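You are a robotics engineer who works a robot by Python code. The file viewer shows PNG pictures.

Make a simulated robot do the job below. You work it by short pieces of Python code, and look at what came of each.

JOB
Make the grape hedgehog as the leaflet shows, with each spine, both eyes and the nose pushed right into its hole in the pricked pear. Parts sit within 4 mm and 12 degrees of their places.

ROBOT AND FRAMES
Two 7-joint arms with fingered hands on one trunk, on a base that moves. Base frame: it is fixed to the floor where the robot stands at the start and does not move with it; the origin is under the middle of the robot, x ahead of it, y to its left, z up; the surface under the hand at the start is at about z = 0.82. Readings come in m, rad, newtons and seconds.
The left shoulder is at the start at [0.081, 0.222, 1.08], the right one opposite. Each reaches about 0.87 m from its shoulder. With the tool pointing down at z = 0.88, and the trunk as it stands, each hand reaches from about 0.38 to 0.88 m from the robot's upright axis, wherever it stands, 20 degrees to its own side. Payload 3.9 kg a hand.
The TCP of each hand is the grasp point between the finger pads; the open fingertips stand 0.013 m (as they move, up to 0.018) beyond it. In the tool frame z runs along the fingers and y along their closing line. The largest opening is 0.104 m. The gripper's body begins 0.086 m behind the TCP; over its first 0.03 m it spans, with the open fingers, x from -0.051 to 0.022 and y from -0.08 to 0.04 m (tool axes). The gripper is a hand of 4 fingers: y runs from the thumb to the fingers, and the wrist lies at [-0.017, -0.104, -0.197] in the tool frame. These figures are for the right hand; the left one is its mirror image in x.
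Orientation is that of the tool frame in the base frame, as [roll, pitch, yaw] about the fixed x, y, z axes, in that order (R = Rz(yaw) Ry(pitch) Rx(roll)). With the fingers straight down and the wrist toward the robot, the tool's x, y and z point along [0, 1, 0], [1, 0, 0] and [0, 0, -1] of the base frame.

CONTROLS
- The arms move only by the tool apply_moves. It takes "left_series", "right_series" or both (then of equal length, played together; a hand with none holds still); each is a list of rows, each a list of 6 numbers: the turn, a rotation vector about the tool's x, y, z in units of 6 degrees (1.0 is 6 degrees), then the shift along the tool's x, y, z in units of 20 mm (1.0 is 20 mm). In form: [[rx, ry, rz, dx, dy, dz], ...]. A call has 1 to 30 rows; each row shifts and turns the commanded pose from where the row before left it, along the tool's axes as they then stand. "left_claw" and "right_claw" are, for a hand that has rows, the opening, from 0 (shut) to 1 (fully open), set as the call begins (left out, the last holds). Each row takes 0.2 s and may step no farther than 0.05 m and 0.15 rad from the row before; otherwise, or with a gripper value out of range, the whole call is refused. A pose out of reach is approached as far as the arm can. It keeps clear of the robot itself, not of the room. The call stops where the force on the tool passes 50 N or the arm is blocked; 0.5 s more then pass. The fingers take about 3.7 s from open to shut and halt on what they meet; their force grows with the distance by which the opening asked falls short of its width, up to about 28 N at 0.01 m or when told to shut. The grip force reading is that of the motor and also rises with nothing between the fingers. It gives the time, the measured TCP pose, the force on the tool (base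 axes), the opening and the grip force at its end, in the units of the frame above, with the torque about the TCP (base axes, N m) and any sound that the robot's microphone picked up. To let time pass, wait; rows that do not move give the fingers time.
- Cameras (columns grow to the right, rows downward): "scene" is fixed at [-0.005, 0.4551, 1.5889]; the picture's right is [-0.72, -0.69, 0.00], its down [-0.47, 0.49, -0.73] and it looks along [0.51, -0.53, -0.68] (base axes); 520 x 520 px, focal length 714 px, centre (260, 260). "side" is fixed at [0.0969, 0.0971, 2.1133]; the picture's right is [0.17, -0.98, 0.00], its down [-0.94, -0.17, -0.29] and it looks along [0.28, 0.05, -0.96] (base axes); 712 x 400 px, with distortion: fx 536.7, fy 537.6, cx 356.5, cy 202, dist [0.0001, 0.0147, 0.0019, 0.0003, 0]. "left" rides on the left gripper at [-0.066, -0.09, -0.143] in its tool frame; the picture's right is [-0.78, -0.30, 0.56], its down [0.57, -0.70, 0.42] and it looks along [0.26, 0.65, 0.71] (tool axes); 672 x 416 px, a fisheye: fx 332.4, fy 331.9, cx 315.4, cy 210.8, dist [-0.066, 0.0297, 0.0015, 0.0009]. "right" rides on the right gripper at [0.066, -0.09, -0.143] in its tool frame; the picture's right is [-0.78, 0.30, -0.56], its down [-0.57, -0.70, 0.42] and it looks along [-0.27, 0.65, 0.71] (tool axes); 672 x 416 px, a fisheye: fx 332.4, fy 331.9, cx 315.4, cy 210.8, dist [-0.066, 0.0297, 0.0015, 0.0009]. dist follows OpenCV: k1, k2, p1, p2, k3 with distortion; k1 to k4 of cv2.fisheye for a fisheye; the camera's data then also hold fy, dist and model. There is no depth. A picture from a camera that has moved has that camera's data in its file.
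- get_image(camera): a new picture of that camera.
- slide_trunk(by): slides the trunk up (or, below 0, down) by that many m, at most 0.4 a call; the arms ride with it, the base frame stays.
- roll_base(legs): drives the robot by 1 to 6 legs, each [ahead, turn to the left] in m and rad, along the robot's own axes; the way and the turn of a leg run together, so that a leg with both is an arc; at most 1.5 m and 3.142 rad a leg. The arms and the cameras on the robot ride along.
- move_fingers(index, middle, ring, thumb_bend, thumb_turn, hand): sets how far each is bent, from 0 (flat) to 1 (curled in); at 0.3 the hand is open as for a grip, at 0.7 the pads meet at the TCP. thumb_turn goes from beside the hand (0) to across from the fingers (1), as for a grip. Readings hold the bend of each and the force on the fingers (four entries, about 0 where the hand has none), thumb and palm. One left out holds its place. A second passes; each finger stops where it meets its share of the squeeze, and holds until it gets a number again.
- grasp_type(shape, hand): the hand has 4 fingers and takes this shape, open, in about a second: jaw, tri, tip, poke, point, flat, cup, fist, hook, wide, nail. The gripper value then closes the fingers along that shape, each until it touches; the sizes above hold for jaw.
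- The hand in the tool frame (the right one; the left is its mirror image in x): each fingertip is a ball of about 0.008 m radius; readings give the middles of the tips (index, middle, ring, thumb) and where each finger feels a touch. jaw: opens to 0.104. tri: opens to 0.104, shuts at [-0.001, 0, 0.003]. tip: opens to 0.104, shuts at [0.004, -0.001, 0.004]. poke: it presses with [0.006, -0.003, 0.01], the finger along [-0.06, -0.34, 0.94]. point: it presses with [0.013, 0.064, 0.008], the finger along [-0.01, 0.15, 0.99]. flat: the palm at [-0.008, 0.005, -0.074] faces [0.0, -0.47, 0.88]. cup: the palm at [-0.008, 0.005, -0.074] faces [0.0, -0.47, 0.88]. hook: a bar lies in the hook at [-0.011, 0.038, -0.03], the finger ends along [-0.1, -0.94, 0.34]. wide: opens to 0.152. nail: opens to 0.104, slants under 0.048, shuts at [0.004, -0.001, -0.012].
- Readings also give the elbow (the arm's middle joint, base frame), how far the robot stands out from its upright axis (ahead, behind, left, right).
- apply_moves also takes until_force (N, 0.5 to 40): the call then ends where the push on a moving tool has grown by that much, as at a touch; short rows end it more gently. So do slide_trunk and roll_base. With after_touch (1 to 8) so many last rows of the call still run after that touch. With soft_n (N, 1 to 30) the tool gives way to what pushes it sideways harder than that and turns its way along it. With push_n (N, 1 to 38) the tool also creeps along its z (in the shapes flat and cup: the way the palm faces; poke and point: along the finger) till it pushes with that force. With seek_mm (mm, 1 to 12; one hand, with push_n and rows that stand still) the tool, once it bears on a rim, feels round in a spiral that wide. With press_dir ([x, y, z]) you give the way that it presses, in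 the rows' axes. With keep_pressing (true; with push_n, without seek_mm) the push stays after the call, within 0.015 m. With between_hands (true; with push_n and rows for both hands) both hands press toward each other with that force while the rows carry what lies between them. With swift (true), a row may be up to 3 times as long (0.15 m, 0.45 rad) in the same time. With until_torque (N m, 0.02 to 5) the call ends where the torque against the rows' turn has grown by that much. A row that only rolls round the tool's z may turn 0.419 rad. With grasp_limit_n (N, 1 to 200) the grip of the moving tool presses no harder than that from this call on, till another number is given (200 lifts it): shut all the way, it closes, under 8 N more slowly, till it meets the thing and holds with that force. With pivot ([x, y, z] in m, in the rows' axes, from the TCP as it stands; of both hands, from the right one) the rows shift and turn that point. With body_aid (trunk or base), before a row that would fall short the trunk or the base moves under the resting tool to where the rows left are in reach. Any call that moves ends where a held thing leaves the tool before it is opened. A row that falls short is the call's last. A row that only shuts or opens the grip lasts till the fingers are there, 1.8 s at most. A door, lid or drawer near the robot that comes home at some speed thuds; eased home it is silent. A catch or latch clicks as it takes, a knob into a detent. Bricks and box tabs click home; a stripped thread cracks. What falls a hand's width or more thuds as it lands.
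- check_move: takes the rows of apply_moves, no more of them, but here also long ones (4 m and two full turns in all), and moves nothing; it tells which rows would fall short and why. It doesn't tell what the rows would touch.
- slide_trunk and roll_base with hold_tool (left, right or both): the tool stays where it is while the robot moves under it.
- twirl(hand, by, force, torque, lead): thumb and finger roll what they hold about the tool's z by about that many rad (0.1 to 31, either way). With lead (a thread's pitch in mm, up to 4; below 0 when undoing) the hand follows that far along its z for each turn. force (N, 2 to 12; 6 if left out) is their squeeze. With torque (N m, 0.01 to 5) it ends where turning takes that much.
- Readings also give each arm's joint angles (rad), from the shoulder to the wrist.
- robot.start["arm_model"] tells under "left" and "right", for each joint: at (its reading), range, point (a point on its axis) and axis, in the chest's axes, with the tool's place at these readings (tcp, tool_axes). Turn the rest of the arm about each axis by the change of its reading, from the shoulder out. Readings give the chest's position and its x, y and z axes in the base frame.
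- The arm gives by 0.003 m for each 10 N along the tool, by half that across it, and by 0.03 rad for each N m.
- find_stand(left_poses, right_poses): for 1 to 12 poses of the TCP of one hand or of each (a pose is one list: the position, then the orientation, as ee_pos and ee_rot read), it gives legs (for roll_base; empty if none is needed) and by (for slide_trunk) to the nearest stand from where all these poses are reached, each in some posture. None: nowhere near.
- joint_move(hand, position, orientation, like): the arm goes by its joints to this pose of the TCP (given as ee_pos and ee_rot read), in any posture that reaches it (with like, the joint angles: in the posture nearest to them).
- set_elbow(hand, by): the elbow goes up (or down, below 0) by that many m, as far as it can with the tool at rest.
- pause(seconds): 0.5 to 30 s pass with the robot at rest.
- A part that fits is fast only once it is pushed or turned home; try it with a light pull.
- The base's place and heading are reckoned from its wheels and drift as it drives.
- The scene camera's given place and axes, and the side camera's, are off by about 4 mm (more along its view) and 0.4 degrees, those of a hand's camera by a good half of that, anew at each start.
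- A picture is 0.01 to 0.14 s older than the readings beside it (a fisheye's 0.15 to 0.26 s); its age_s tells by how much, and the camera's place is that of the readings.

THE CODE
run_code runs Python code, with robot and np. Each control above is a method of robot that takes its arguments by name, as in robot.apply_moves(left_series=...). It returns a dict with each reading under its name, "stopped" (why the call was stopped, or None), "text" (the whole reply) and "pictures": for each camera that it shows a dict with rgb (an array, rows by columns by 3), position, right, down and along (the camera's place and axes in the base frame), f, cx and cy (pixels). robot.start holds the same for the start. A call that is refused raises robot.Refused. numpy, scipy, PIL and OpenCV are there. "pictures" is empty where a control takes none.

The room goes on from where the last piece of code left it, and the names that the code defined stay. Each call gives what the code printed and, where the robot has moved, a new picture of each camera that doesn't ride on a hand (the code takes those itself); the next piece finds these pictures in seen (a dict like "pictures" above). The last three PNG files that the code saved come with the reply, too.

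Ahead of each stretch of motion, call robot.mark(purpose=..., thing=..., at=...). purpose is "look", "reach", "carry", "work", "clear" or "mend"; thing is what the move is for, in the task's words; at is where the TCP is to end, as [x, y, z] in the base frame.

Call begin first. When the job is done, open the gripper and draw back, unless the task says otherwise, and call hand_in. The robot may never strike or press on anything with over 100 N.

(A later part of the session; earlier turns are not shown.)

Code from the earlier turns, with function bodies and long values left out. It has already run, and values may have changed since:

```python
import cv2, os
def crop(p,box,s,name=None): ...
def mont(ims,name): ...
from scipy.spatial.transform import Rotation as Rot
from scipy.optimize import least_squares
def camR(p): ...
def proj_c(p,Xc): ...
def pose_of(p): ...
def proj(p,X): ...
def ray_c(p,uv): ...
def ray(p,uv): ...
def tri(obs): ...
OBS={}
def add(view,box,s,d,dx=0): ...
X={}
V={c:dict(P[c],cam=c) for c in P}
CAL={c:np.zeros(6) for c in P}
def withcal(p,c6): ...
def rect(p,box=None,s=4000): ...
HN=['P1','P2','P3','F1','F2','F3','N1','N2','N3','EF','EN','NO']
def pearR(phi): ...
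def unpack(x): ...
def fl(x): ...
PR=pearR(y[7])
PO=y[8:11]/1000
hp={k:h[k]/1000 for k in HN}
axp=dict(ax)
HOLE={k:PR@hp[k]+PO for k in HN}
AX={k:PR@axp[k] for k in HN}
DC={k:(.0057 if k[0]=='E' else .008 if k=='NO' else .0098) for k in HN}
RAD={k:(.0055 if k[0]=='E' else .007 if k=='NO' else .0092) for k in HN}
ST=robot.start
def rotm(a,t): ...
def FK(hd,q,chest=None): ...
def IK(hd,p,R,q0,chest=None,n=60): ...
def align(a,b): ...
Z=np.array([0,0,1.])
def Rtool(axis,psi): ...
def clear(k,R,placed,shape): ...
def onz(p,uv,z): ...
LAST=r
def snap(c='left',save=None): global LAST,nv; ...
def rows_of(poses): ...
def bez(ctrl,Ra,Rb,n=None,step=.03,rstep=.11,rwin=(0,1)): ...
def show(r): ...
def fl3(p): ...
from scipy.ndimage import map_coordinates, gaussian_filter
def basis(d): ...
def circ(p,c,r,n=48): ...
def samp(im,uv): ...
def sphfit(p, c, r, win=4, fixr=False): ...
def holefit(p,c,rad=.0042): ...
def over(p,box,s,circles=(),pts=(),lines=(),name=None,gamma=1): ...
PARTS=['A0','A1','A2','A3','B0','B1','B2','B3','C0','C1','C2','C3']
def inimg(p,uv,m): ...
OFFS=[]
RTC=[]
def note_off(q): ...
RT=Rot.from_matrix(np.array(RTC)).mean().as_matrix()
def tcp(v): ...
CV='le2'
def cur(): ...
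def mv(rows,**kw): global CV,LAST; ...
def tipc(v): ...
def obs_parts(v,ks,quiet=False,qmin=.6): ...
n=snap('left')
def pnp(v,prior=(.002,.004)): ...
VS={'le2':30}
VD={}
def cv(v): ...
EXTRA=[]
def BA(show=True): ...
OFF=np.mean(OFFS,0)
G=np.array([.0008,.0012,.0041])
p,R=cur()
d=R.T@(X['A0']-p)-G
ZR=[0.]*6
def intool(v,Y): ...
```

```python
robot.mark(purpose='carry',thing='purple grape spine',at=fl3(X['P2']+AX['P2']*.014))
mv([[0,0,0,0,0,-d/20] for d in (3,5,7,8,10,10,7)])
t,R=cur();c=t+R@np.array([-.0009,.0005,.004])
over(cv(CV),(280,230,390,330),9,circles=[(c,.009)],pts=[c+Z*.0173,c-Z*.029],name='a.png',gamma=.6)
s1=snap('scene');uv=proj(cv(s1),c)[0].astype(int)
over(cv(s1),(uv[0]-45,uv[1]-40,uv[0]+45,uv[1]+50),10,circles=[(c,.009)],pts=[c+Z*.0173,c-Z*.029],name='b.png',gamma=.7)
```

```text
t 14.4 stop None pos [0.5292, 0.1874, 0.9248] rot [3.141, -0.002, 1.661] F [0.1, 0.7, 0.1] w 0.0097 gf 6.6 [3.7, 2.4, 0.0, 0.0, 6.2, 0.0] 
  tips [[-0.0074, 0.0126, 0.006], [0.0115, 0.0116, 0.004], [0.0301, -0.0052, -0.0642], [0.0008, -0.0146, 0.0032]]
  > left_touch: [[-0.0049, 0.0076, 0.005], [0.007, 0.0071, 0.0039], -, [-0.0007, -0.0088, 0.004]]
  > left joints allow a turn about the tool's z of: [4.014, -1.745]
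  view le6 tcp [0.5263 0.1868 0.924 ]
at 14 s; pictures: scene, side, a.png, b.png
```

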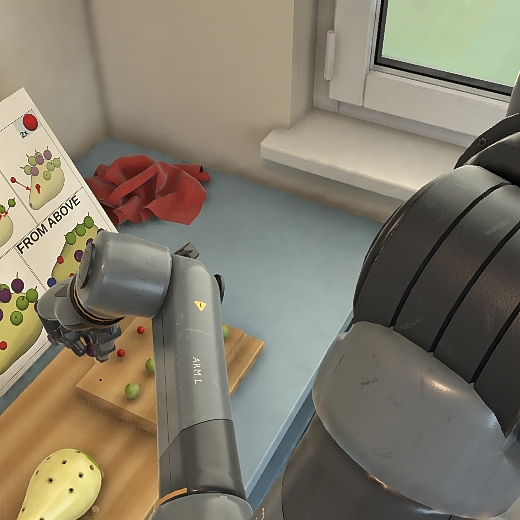

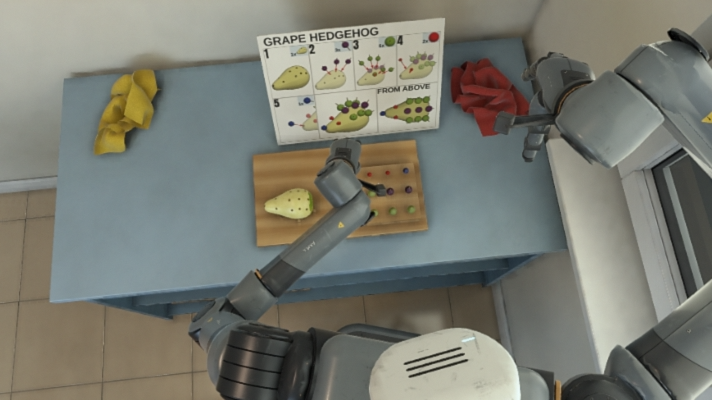

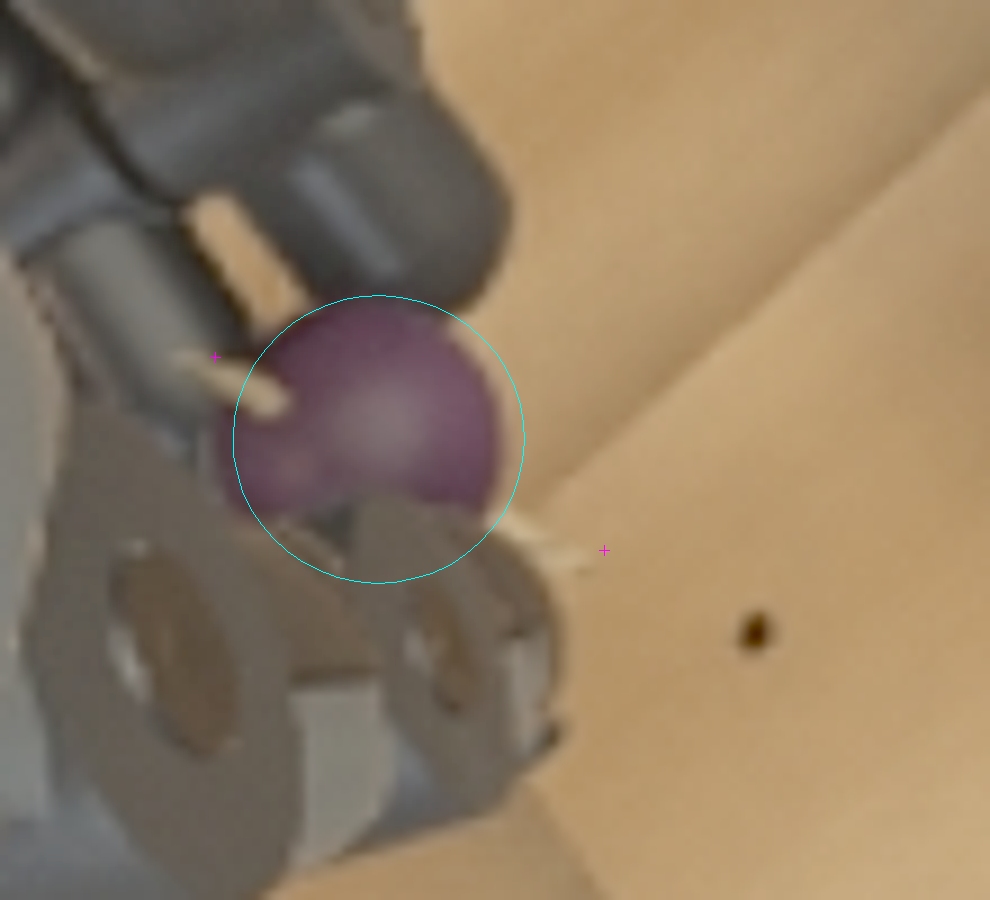

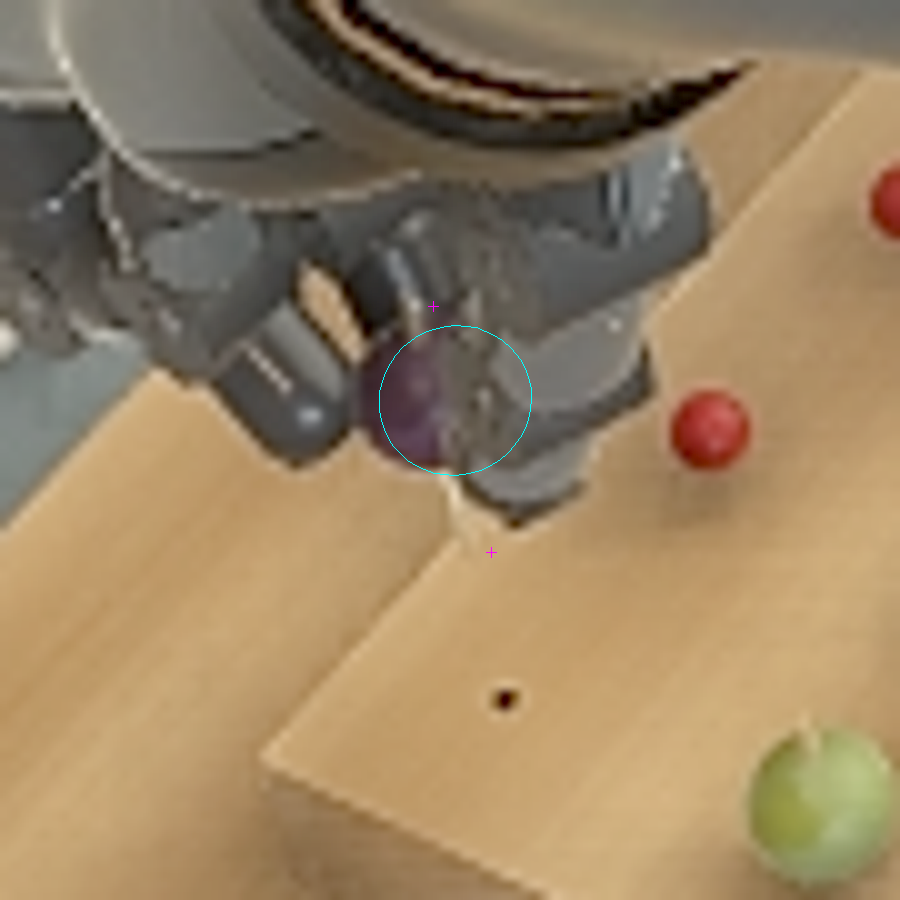

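```python
LEFT=[k for k in PARTS if k!='A0']
for v in ['le5','le6']:
    obs_parts(v,LEFT,quiet=True);print(pnp(v)[1:])
obs_parts(s1,['A1','A2','B0'])
for k in HN[:9]:
    uv,q=holefit(cv(s1),X[k]);print(k,(uv-proj(cv(s1),X[k])[0]).round(2),round(q,2),end='|')
print();BA(False);print(CAL['left'])
pl=cv('le6');ps=cv(s1)
a=sphfit(pl,c,.009);b=sphfit(ps,c+[0,.002,0],.009,win=2.5,fixr=True);print(a,b)
cc,e=tri([(pl,a[0]),(ps,b[0])]);print('centre',intool('le6',cc),e)
u0=proj(ps,c)[0].astype(int)
tp,e=tri([(pl,(280+598/9,230+570/9)),(ps,(u0[0]-45+46.6,u0[1]-40+54.6))]);print('tip',intool('le6',tp),e,np.linalg.norm(tp-cc))
tt,e=tri([(pl,(280+172/9,230+352/9)),(ps,(u0[0]-45+41.0,u0[1]-40+29.2))]);print('top',intool('le6',tt),e,np.linalg.norm(tt-cc))
over(pl,(290,255,360,305),16,circles=[(cc,.009)],pts=[tp,tt],name='a.png',gamma=.8)
```

```text
(array([-0.0001, -0.0016, -0.0012,  0.0003,  0.0001, -0.0003]), np.float64(0.03489320109630638))
(array([ 0.0005, -0.0002, -0.0011,  0.0013,  0.0004, -0.0025]), np.float64(0.037875481641052526))
A1 [-0.05  0.1 ] 5.24 1.0 | A2 [0.02 0.16] 5.25 1.0 | B0 [-0.05 -0.06] 9.17 1.0 | 
P1 [-0.02  0.09] 0.95|P2 [-0.07 -0.1 ] 0.9|P3 [1.5  0.13] 0.49|F1 [-1.4  -0.64] 0.63|F2 [-1.46 -0.59] 0.55|F3 [-0.23 -0.57] 0|N1 [0.05 0.28] 0.92|N2 [0.11 0.19] 0.95|N3 [0.06 0.04] 0.76|
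[ 0.0034 -0.0006 -0.0036  0.0007 -0.0005  0.    ]
(array([319.96  , 279.5982]), np.float64(0.008893130694679115), np.float64(0.6944444444444444)) (array([ 93.2143, 349.4992]), np.float64(0.009), np.float64(0.5))
centre [0.     0.0018 0.0038] [array([-1.2, -1.4]), array([0.6, 0.6])]
tip [0.0001 0.0012 0.0326] [array([-2., -2.]), array([1.2, 0.9])] 0.028866742071948157
top [-0.      0.0017 -0.0154] [array([-0.9, -1.2]), array([0.4, 0.5])] 0.019167770590040434
at 14 s; pictures: a.png
```

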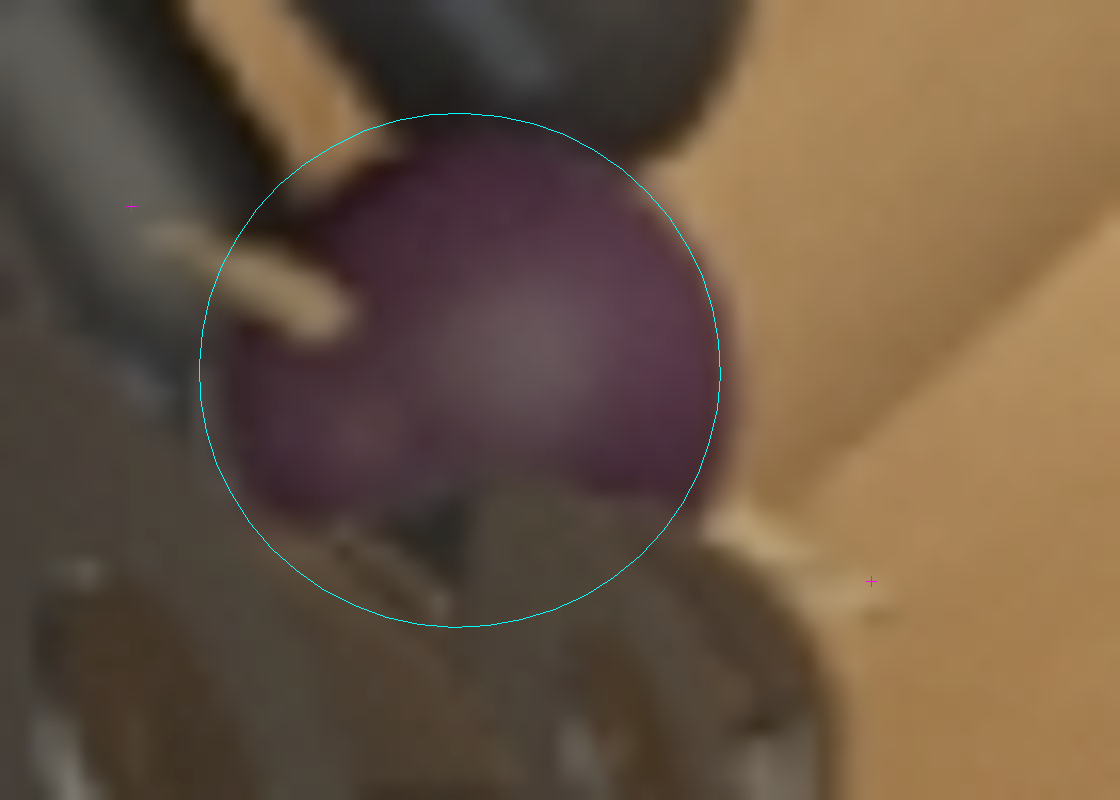

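```python
VS['le6']=30;VS['le5']=5;BA(False)
n=snap('left');print(n,V[n]['position'],V['le6']['position'],V[n]['age_s'])
obs_parts(n,LEFT,quiet=True);print(pnp(n)[1:],CAL['left'])
r=robot.get_image(camera='left');print(r['taken'],r['text'])
```

```text
le8 [0.4421 0.1118 1.068 ] [0.4421 0.1118 1.068 ] 0.252
(array([ 0.001 , -0.    , -0.0009,  0.0014,  0.0003, -0.0024]), np.float64(0.03292726280123913)) [ 0.003  -0.0012 -0.0038  0.0006 -0.0007 -0.0001]
 taken
at 14 s; pictures: none, as the robot has not moved
```

```python
def camtool():
    c=CAL['left'];return dict({k:V['left'][k] for k in('f','fy','cx','cy','dist','model')},Rc=RT@Rot.from_rotvec(c[:3]).as_matrix(),tc=OFF+RT@c[3:])
def tv(v): return dict(camtool(),rgb=V[v]['rgb'])
def true_tcp(pc):
    ct=camtool();R=pc['Rc']@ct['Rc'].T;return pc['tc']-R@ct['tc'],R
print(np.array(OFFS));OFF=np.mean(OFFS,0);RT=Rot.from_matrix(np.array(RTC)).mean().as_matrix()
t,R=true_tcp(pnp('le5')[0]);c5=R.T@(X['A0']-t);print(c5)
for v in['le5','le6']:
    a=sphfit(tv(v),c5,.009);print(a,onz(tv(v),a[0],c5[2]))
print(onz(tv(v),(290+900/16,255+612/16),c5[2]+.029),onz(tv(v),(290+150/16,255+228/16),c5[2]-.018))
def fitpear():
    global PR,PO,HOLE,AX
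    def f(x):
        R=Rot.from_rotvec(x[:3]).as_matrix()@pearR(.28)
        return np.r_[np.concatenate([(R@hp[k]+x[3:]-X[k])/([.0003,.0003,.0006] if k[0] in 'PFN' and k!='NO' else [.0006,.0006,.003]) for k in HN]),x[:2]/.005]
    s=least_squares(f,np.r_[0,0,0,PO],x_scale=.001,loss='soft_l1');PR=Rot.from_rotvec(s.x[:3]).as_matrix()@pearR(.28);PO=s.x[3:]
    HOLE={k:PR@hp[k]+PO for k in HN};AX={k:PR@axp[k] for k in HN};print(s.x,{k:((HOLE[k]-X[k])*1000).round(1).tolist() for k in HN})
fitpear()
```

```text
[[-0.0673 -0.0912 -0.1447]
 [-0.0678 -0.0918 -0.1432]
 [-0.0667 -0.089  -0.144 ]
 [-0.0667 -0.0899 -0.1444]
 [-0.0671 -0.0913 -0.1448]
 [-0.0672 -0.0935 -0.1434]]
[-0.0002  0.0003  0.0034]
(array([319.4602, 279.1485]), np.float64(0.008835476145596155), np.float64(0.7083333333333334)) [0.0004 0.0003 0.0034]
(array([319.9379, 279.6341]), np.float64(0.009022631127796044), np.float64(0.6944444444444444)) [ 0.0002 -0.0002  0.0034]
[-0.0001 -0.0014  0.0324] [ 0.0009  0.0009 -0.0146]
[-0.0005 -0.0021  0.0007  0.4398  0.2961  0.8987] {'P1': [-0.2, 0.1, 0.4], 'P2': [0.0, 0.0, 0.4], 'P3': [0.1, -0.3, 0.0], 'F1': [0.2, -0.0, -0.0], 'F2': [0.3, 0.0, -0.7], 'F3': [0.1, 0.1, -2.6], 'N1': [-0.3, 0.1, 0.2], 'N2': [-0.5, -0.3, 0.1], 'N3': [-0.1, -0.3, 0.2], 'EF': [0.3, 0.5, -1.2], 'EN': [-0.3, 0.5, -0.5], 'NO': [0.1, 0.7, -4.1]}
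at 14 s; pictures: none, as the robot has not moved
```

```python
HC=np.array([.0002,-.0002,.0034]);HT=np.array([-.0001,-.0014,.0324])
def unit(v): return v/np.linalg.norm(v)
def goal(k,psi,gap):
    R=Rtool(AX[k],psi)@align(unit(HT-HC),Z);return HOLE[k]+gap*AX[k]-R@HT,R
p,R=cur();tg,Rb=goal('P2',5,.005)
rows=rows_of(bez([p,p+[0,0,.04],tg+AX['P2']*.03,tg],R,Rb,step=.025))+[ZR]
print(len(rows),robot.check_move(left_series=rows)['text'][:60])
mv(rows);print(tg)
def look(k,s=9,name='a.png',pc=None,half=(62,52),ctr=(345,295)):
    pc=pc or cv(CV);t,R=true_tcp(pc)
    return over(pc,(ctr[0]-half[0],ctr[1]-half[1],ctr[0]+half[0],ctr[1]+half[1]),s,pts=[HOLE[j] for j in HN]+[t+R@HT],name=name,gamma=.8)
look('P2',half=(90,80),s=6)
```

```text
11 every row is in reach
left fingertips at the last pose, as n
t 16.8 stop None pos [0.4407, 0.2915, 0.9353] rot [3.132, -0.167, 1.662] F [-0.3, -0.4, -0.5] w 0.0097 gf 6.4 [3.8, 2.4, 0.0, 0.0, 6.2, 0.0] 
  tips [[-0.0074, 0.0126, 0.006], [0.0115, 0.0116, 0.004], [0.0301, -0.0052, -0.0642], [0.0008, -0.0146, 0.0032]]
  > left_touch: [[-0.0051, 0.0082, 0.0046], [0.0068, 0.0077, 0.0037], -, [0.0003, -0.0087, 0.0034]]
  > left joints allow a turn about the tool's z of: [4.363, -1.92]
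  view le9 tcp [0.4409 0.2906 0.9341]
[0.4415 0.2901 0.9357]
at 17 s; pictures: scene, side, a.png
```

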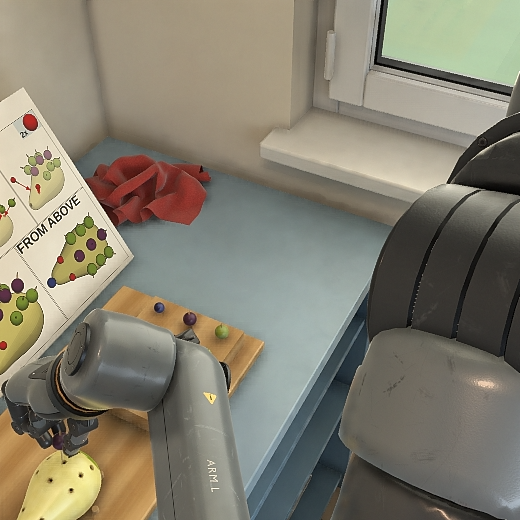

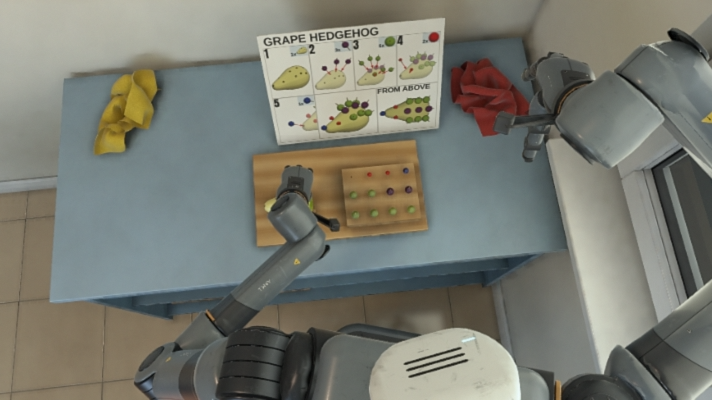

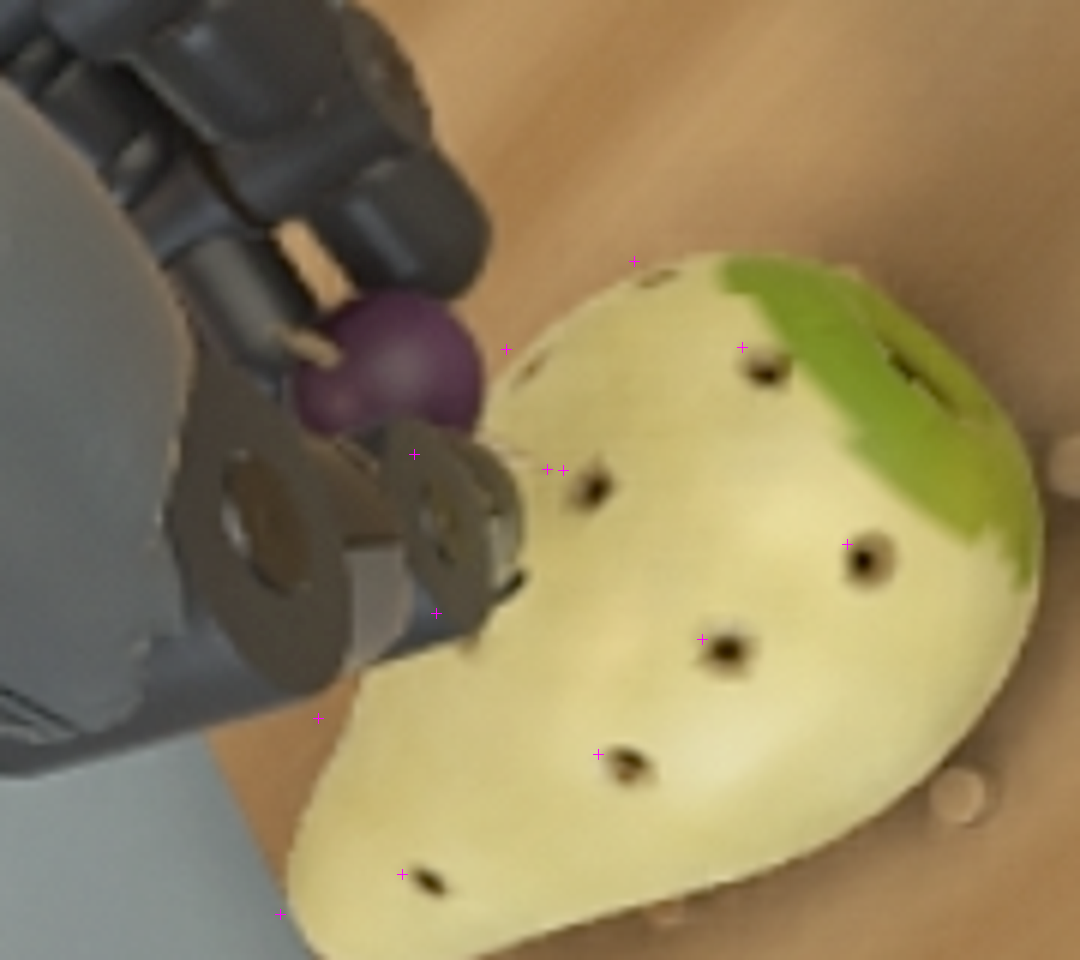

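```python
add('le9',(255,215),6,dict(P2=(592,487),P3=(766,369),N1=(628,765),N2=(728,652),N3=(868,560),EN=(428,882),F2=(532,370),F3=(658,279)))
VS['le9']=5
pc,x,e=pnp('le9');print(x,e)
def setpose(v,pc):
    R=camR(V[v]);VD[v]=np.r_[Rot.from_matrix(R.T@pc['Rc']).as_rotvec(),R.T@(pc['tc']-V[v]['position'])]-CAL['left']
setpose('le9',pc);obs_parts('le9',LEFT)
for v in['le4','le8']: OBS.pop(v,None)
for v in['left','le1','le3','le5']: VS[v]=4
BA();fitpear()
s2=snap('scene');t,R=true_tcp(cv('le9'))
mont([look('P2',s=12,half=(40,35),ctr=(340,285),name=None),over(cv(s2),(40,420,100,480),14,circles=[(t+R@HC,.009)],pts=[t+R@HT]+list(HOLE.values()),gamma=.9)],'a.png')
crop(V['le9'],(0,0,672,416),2,'b.png')
print(R.T@(HOLE['P2']-t)-HT,R.T@(X['P2']-t)-HT)
```

```text
[ 0.0002 -0.0033 -0.0017  0.0004 -0.0003  0.0048] 0.4707782773434843
A1 [-0.05 -0.16] 5.27 1.0 | A2 [0.07 0.02] 5.26 1.0 | A3 [0.2  0.29] 7.18 1.0 | B0 [-0.07  0.01] 9.36 0.99 | B1 [0.07 0.34] 9.32 0.99 | B2 [0.25 0.43] 9.13 1.0 | B3 [0.36 0.58] 9.13 0.97 | C0 [-0.26  0.2 ] 9.46 0.99 | C1 [0.18 0.6 ] 9.38 0.99 | C2 [0.36 0.66] 9.35 1.0 | C3 [0.31 0.57] 9.34 0.79 | 
left rms 0.12 max K0 0.64 [ 0.0006 -0.0003 -0.     -0.      0.0002 -0.0001]
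right rms 0.13 max K0 0.34 
side rms 0.1 max K2 0.26 
scene rms 0.12 max K2 0.31 
le2 rms 0.03 max B1 0.07 [-0.0034 -0.0015  0.0011 -0.0005 -0.001  -0.0029]
le1 rms 0.09 max F3 0.34 [ 0.0005  0.      0.0005 -0.0001 -0.      0.0002]
le3 rms 0.05 max C2 0.11 [-0.0018 -0.0005 -0.0003  0.0006  0.0003  0.0003]
le5 rms 0.03 max B3 0.09 [ 0.0005 -0.0006  0.0003  0.0006  0.0002  0.0006]
le6 rms 0.03 max C1 0.08 [-0.0013 -0.0003  0.0014  0.0013  0.0002  0.003 ]
sc7 rms 0.07 max A2 0.11 
le9 rms 0.08 max P2 0.15 [ 0.0021  0.0018 -0.0028 -0.0031 -0.0016 -0.0022]
scene [ 0.0015 -0.0008 -0.0034  0.0007  0.0005 -0.0004]
side [-0.0003 -0.0012 -0.0032 -0.0004  0.0009  0.0036]
left [ 0.0024 -0.0007 -0.0021  0.0001 -0.0006  0.0003]
right [-0.0021 -0.0026  0.0026 -0.0006 -0.0009 -0.0029]
A0 [0.5286 0.1882 0.8705]; A1 [0.541  0.145  0.8663]; A2 [0.5533 0.1018 0.8664]; A3 [0.5656 0.0588 0.8686]; B0 [0.4804 0.1743 0.8704]; B1 [0.4928 0.1311 0.8705]; B2 [0.5053 0.0879 0.8707]; B3 [0.5178 0.0448 0.8708]; C0 [0.4322 0.1605 0.8707]; C1 [0.4447 0.1172 0.8706]; C2 [0.4572 0.0741 0.8706]; C3 [0.4697 0.031  0.8705]; EF [0.436  0.3559 0.8784]; EN [0.412  0.3489 0.8776]; F1 [0.4566 0.3225 0.888 ]; F2 [0.4609 0.3044 0.89  ]; F3 [0.4664 0.2888 0.882 ]; K0 [0.5434 0.2151 0.8617]; K1 [0.5931 0.0437 0.8606]; K2 [0.455  0.0041 0.8607]; K3 [0.4052 0.1755 0.8609]; N1 [0.4123 0.3095 0.8873]; N2 [0.4184 0.2922 0.889 ]; N3 [0.4223 0.2765 0.8819]; NO [0.4159 0.3795 0.872 ]; P1 [0.4335 0.3197 0.8952]; P2 [0.4399 0.2971 0.8971]; P3 [0.4456 0.277  0.8881]
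[ 0.0002 -0.0021  0.0011  0.4399  0.2971  0.8972] {'P1': [-0.1, 0.0, 0.2], 'P2': [0.0, 0.1, 0.1], 'P3': [0.2, -0.2, -0.1], 'F1': [0.2, -0.0, -0.2], 'F2': [0.3, 0.1, -0.5], 'F3': [-0.4, 0.1, -0.1], 'N1': [-0.1, 0.1, 0.4], 'N2': [-0.3, -0.2, 0.3], 'N3': [0.0, -0.2, -0.0], 'EF': [0.2, 0.2, -0.8], 'EN': [-0.2, 0.1, -0.1], 'NO': [0.2, 0.3, -4.1]}
[ 0.0002 -0.0001  0.0089] [ 0.0001 -0.0002  0.009 ]
at 17 s; pictures: a.png, b.png
```

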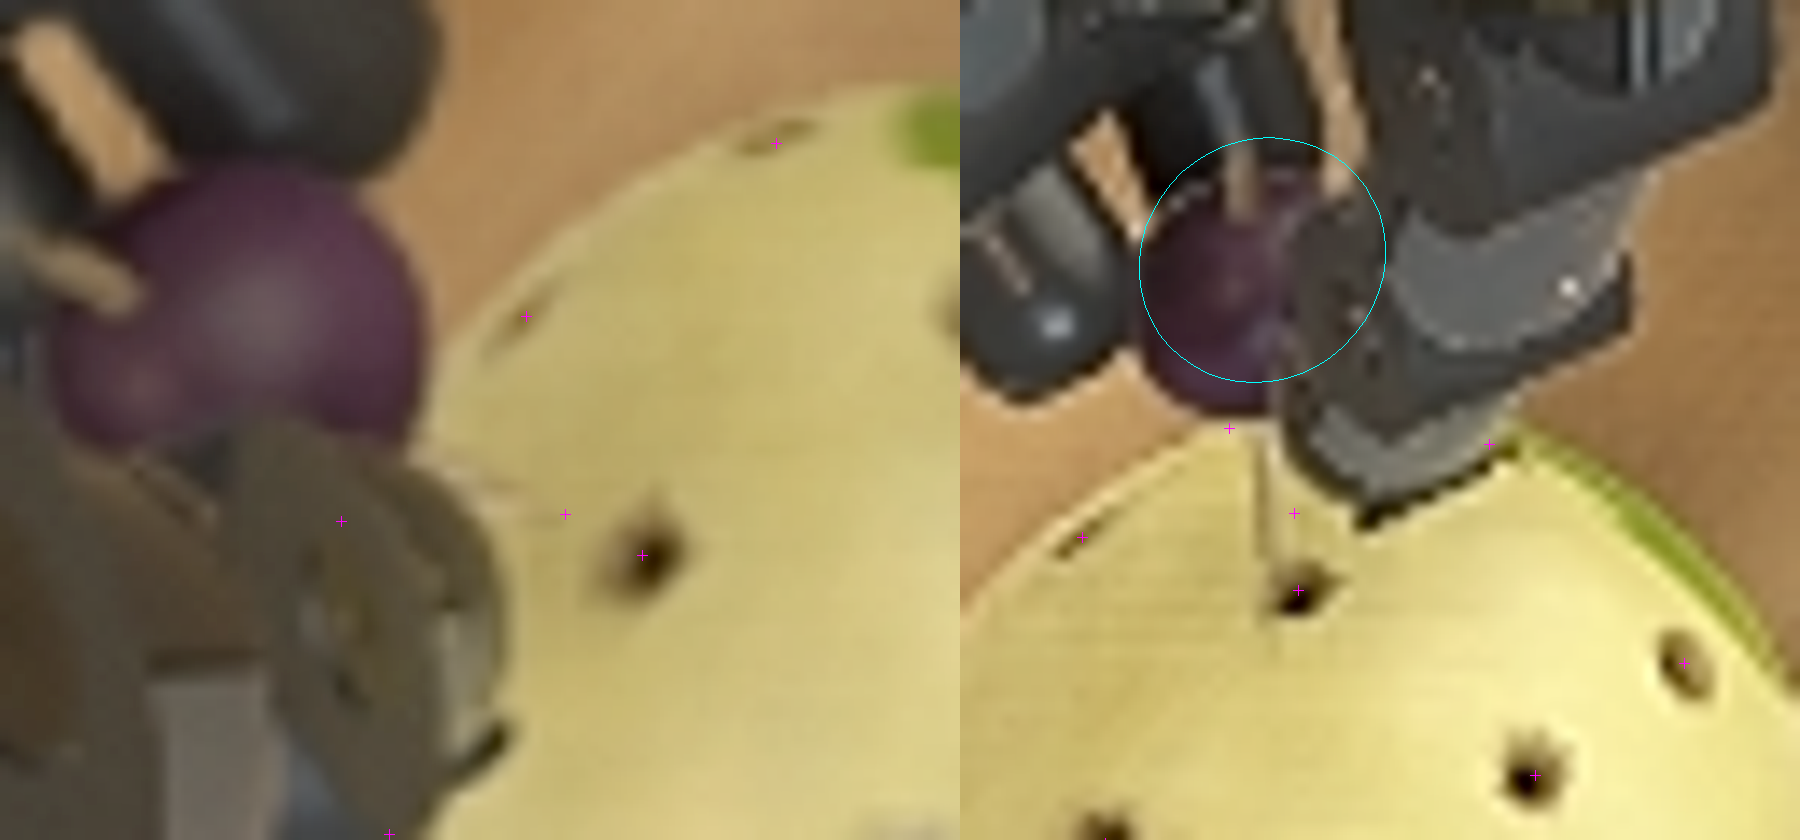

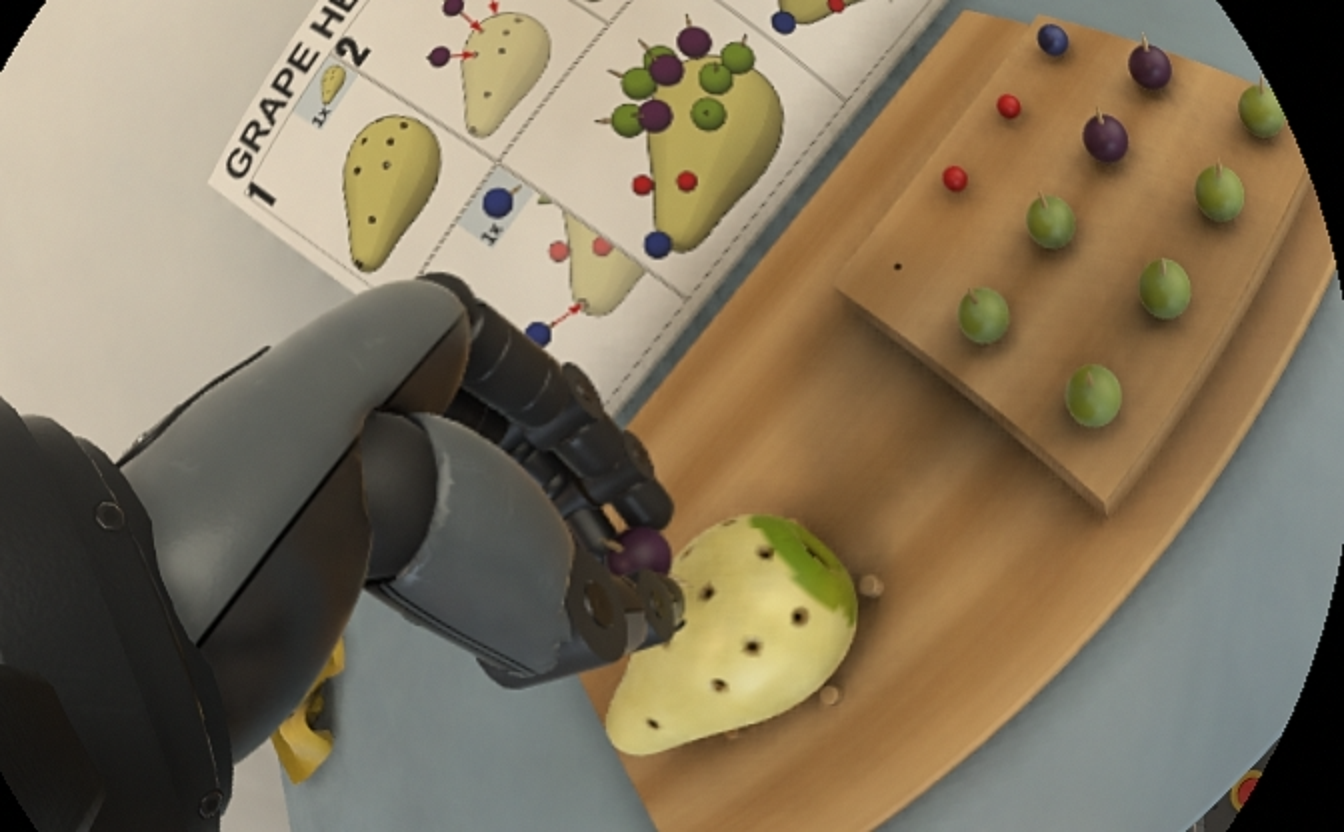

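```python
VS['le9']=30
def settle():
    global LAST,CV
    r=robot.pause(seconds=.5);LAST=r;CV=snap('left');note_off(V[CV]);VS[CV]=4;return r
FREE=list(HN)
def locate(v,quiet=False):
    obs_parts(v,LEFT,quiet=True)
    if len(OBS.get(v,{}))>=3: setpose(v,pnp(v,(.001,.002))[0])
    p=cv(v);o=[]
    for k in FREE:
        u0=proj(p,X[k])[0]
        if inimg(p,u0,8) and unit(p['tc']-X[k])@AX[k]>.35:
            uv,q=holefit(p,X[k]);ring=samp(p['rgb'].astype(float),circ(p,X[k],.0045,16))
            ok=q>.4 and np.linalg.norm(uv-u0)<3 and ring[:,0].min()>.75*np.median(ring[:,0]) and np.median(ring[:,0])>120
            o.append((k,(uv-u0).round(1).tolist(),bool(ok)))
            if ok: OBS.setdefault(v,{})[k]=uv
    VD.pop(v,None);pc,x,e=pnp(v,(.001,.002));setpose(v,pc)
    if not quiet: print('  locate',v,list(OBS[v]),x,round(e,2),o)
    return pc
show(settle());pc=locate(CV);t,R=true_tcp(pc);print(R.T@(HOLE['P2']-t)-HT)
s2=snap('scene')
mont([look('P2',s=12,half=(40,35),ctr=(340,285),name=None),over(cv(s2),(40,420,100,480),14,circles=[(t+R@HC,.009)],pts=[t+R@HT]+list(HOLE.values()),gamma=.9)],'a.png')
```

```text
t 17.3 stop None pos [0.4408, 0.2915, 0.9354] rot [3.132, -0.167, 1.662] F [0.1, -0.3, 0.1] w 0.0097 gf 5.8 [3.7, 2.4, 0.1, 0.0, 6.2, 0.0] 
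  tips [[-0.0074, 0.0126, 0.006], [0.0115, 0.0116, 0.004], [0.0301, -0.0052, -0.0642], [0.0008, -0.0146, 0.0032]]
  > left_mean force: [-0.02, -0.01, 0.13]
  > left_touch: [[-0.0046, 0.0081, 0.0058], [0.0065, 0.0072, 0.0038], -, [0.0001, -0.0082, 0.0037]]
  locate le11 ['A1', 'A2', 'B0', 'B1', 'B2', 'B3', 'C0', 'C1', 'C2', 'C3', 'P2', 'N1', 'N2', 'N3', 'EN'] [ 0.0006  0.0008 -0.0006  0.0005 -0.0001  0.0009] 0.09 [('P1', [-2.3, 0.8], False), ('P2', [0.4, 0.3], True), ('P3', [2.3, -0.6], False), ('N1', [0.7, 0.3], True), ('N2', [0.3, 0.2], True), ('N3', [0.5, 0.0], True), ('EN', [0.7, 0.1], True)]
[0.0003 0.0002 0.0062]
at 17 s; pictures: scene, side, a.png
```

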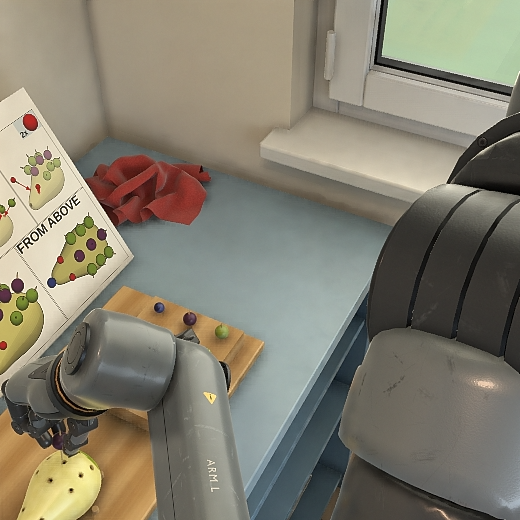

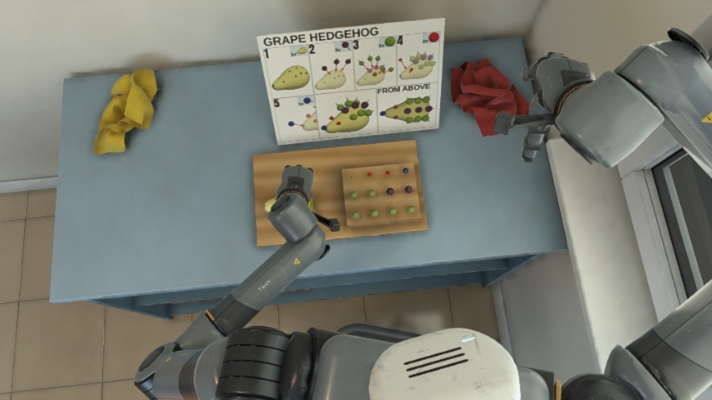

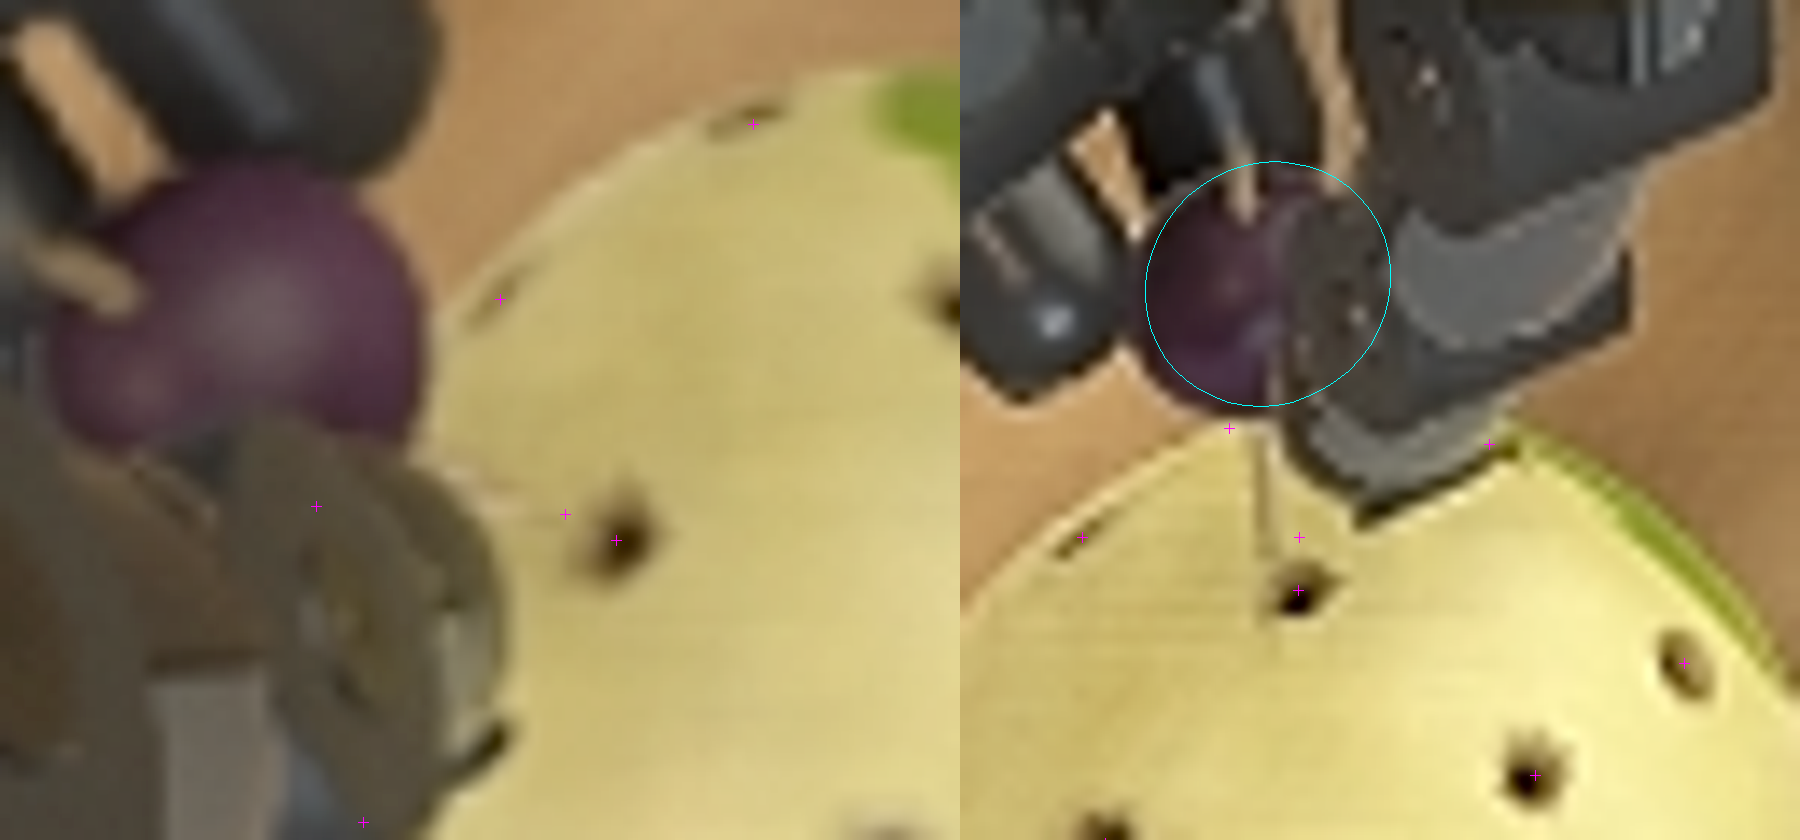

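```python
BA(False);fitpear();pc=cv(CV);t,R=true_tcp(pc);ps=cv(s2)
a=sphfit(pc,t+R@HC,.009);b=sphfit(ps,t+R@HC+[0,.001,-.001],.0091,win=2,fixr=True);print(a,b)
cc,e=tri([(pc,a[0]),(ps,b[0])]);print('centre',R.T@(cc-t),e,'hole',R.T@(HOLE['P2']-t),R.T@AX['P2'])
df=V[s2]['rgb'].astype(float)-V[s1]['rgb'].astype(float)
pd=dict(ps,rgb=np.clip(128+2*df,0,255).astype('u1'))
def enh(p,lo=70,hi=230): return dict(p,rgb=np.clip((p['rgb'].astype(float)-gaussian_filter(p['rgb'].astype(float),(3,3,0)))*5+128,0,255).astype('u1'))
def chroma(p):
    lab=cv2.cvtColor(p['rgb'].astype('f4')/255,cv2.COLOR_RGB2Lab);return dict(p,rgb=np.clip(np.stack([128+14*lab[...,1],lab[...,0]*2.5,255-5*lab[...,2]],-1),0,255).astype('u1'))
ln=[(HOLE['P2'],HOLE['P2']+AX['P2']*.003)]
mont([over(chroma(pc),(315,265,365,310),16,pts=[t+R@HT,HOLE['P2']]),over(pd,(45,425,85,470),16,circles=[(cc,.009)],pts=[HOLE['P2']+AX['P2']*d for d in(0,.005,.015,.025)])],'a.png')
```

```text
[ 0.0002 -0.0022  0.001   0.44    0.297   0.8969] {'P1': [-0.1, 0.0, 0.2], 'P2': [0.1, 0.1, 0.1], 'P3': [0.2, -0.1, -0.1], 'F1': [0.2, -0.0, -0.2], 'F2': [0.3, 0.1, -0.5], 'F3': [-0.4, 0.1, -0.0], 'N1': [-0.1, 0.1, 0.5], 'N2': [-0.3, -0.2, 0.2], 'N3': [0.0, -0.2, 0.0], 'EF': [0.2, 0.1, -0.7], 'EN': [-0.2, 0.1, 0.2], 'NO': [0.2, 0.3, -4.0]}
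(array([319.9425, 279.1425]), np.float64(0.008875178206732875), np.float64(0.6805555555555556)) (array([ 60.8611, 440.9191]), np.float64(0.0091), np.float64(0.5277777777777778))
centre [0.001  0.0008 0.0045] [array([0.1, 0.1]), array([-0., -0.])] hole [ 0.0001 -0.0011  0.0388] [ 0.0088  0.037  -0.9993]
at 17 s; pictures: a.png
```

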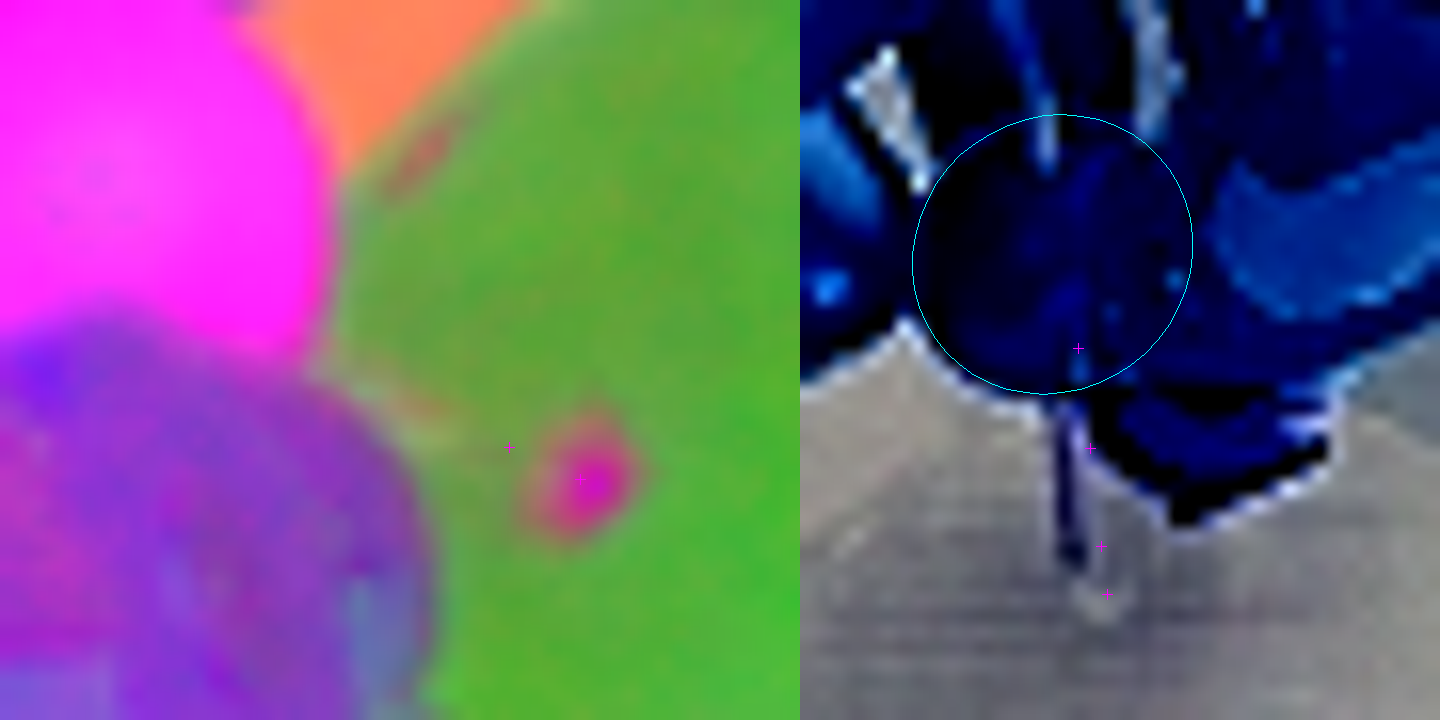

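```python
tp,e=tri([(pc,(346.25,293.1)),(ps,(45+283/16,425+570/16))]);print(R.T@(tp-t),e,np.linalg.norm(tp-cc))
HC=R.T@(cc-t);HT=R.T@(tp-t)
def ins_rows(k,pc,extra=.001,step=.003):
    t,R=true_tcp(pc);hh=R.T@(HOLE[k]-t);d=-R.T@AX[k];e=hh-HT;gap=e@d;lat=e-gap*d
    tot=(hh-HC)@d-DC[k]+extra;n=int(np.ceil(tot/step))
    print('  lat',lat,'gap',round(gap,4),'travel',round(tot,4),'angle',np.degrees(np.arccos(unit(HT-HC)@d)).round(1))
    return [[0,0,0]+list((lat+d*.001)/.02)]+[[0,0,0]+list(d*(tot-.001)/n/.02)]*n
def seat(k,pc):
    t,R=true_tcp(pc);c=t+R@HC;uv,r,q=sphfit(pc,c,RAD[k]-.0002,win=3);e=c-HOLE[k]
    print('  centre above hole',round(e@AX[k],4),'lat',R.T@(e-(e@AX[k])*AX[k]),'slip px',(uv-proj(pc,c)[0]).round(1),round(q,2))
robot.mark(purpose='work',thing='purple grape spine',at=fl3(goal('P2',5,-.02)[0]))
mv(ins_rows('P2',pc),until_force=5);show(settle());FREE.remove('P2');pc=locate(CV);seat('P2',pc);t,R=true_tcp(pc)
s2=snap('scene')
mont([look('P2',s=12,half=(40,35),ctr=(330,285),name=None),over(cv(s2),(40,420,100,480),14,circles=[(HOLE['P2']+AX['P2']*.0097,.009)],gamma=.9)],'a.png')
```

```text
[ 0.0014 -0.0001  0.0355] [array([0.4, 0.4]), array([-0.2, -0.2])] 0.030978885222124917
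  lat [-0.0013 -0.0009 -0.    ] gap 0.0033 travel 0.0255 angle 1.3
t 19.7 stop None pos [0.4421, 0.2936, 0.9116] rot [3.134, -0.167, 1.662] F [-1.1, 0.1, 0.2] w 0.0096 gf 8.0 [4.9, 2.9, 0.0, 0.0, 8.3, 0.0] 
  tips [[-0.008, 0.0126, 0.004], [0.011, 0.0115, 0.0037], [0.0303, -0.0041, -0.0646], [-0.0005, -0.015, 0.0033]]
  > left_touch: [[-0.0045, 0.0087, 0.0033], [0.0072, 0.0078, 0.0041], -, [0.0006, -0.0085, 0.0042]]
  > left joints allow a turn about the tool's z of: [4.363, -1.92]
  view le13 tcp [0.4412 0.2935 0.91  ]
t 20.2 stop None pos [0.442, 0.2935, 0.9116] rot [3.134, -0.167, 1.662] F [-0.3, -0.7, -0.9] w 0.0096 gf 8.3 [4.7, 3.5, 0.1, 0.0, 8.4, 0.1] 
  tips [[-0.008, 0.0126, 0.004], [0.011, 0.0115, 0.0037], [0.0303, -0.0041, -0.0646], [0.0003, -0.015, 0.0024]]
  > left_mean force: [-0.43, -0.39, 0.08]
  > left_touch: [[-0.0048, 0.008, 0.0048], [0.0072, 0.0068, 0.0042], -, [-0.0005, -0.0091, 0.0039]]
  locate le14 ['A1', 'A2', 'B0', 'B1', 'B2', 'C0', 'C1', 'C2', 'N1', 'N2', 'N3', 'EN'] [ 0.0013  0.0013  0.0029 -0.0013 -0.0003  0.0011] 0.26 [('P1', [-6.1, -1.2], False), ('P3', [2.3, -1.9], False), ('N1', [1.0, -1.2], True), ('N2', [0.4, -1.6], True), ('N3', [0.6, -1.7], True), ('EN', [1.2, -0.8], True)]
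  centre above hole 0.0099 lat [-0.0001 -0.0003 -0.    ] slip px [ 0.3 -0.2] 0.71
at 20 s; pictures: scene, side, a.png
```

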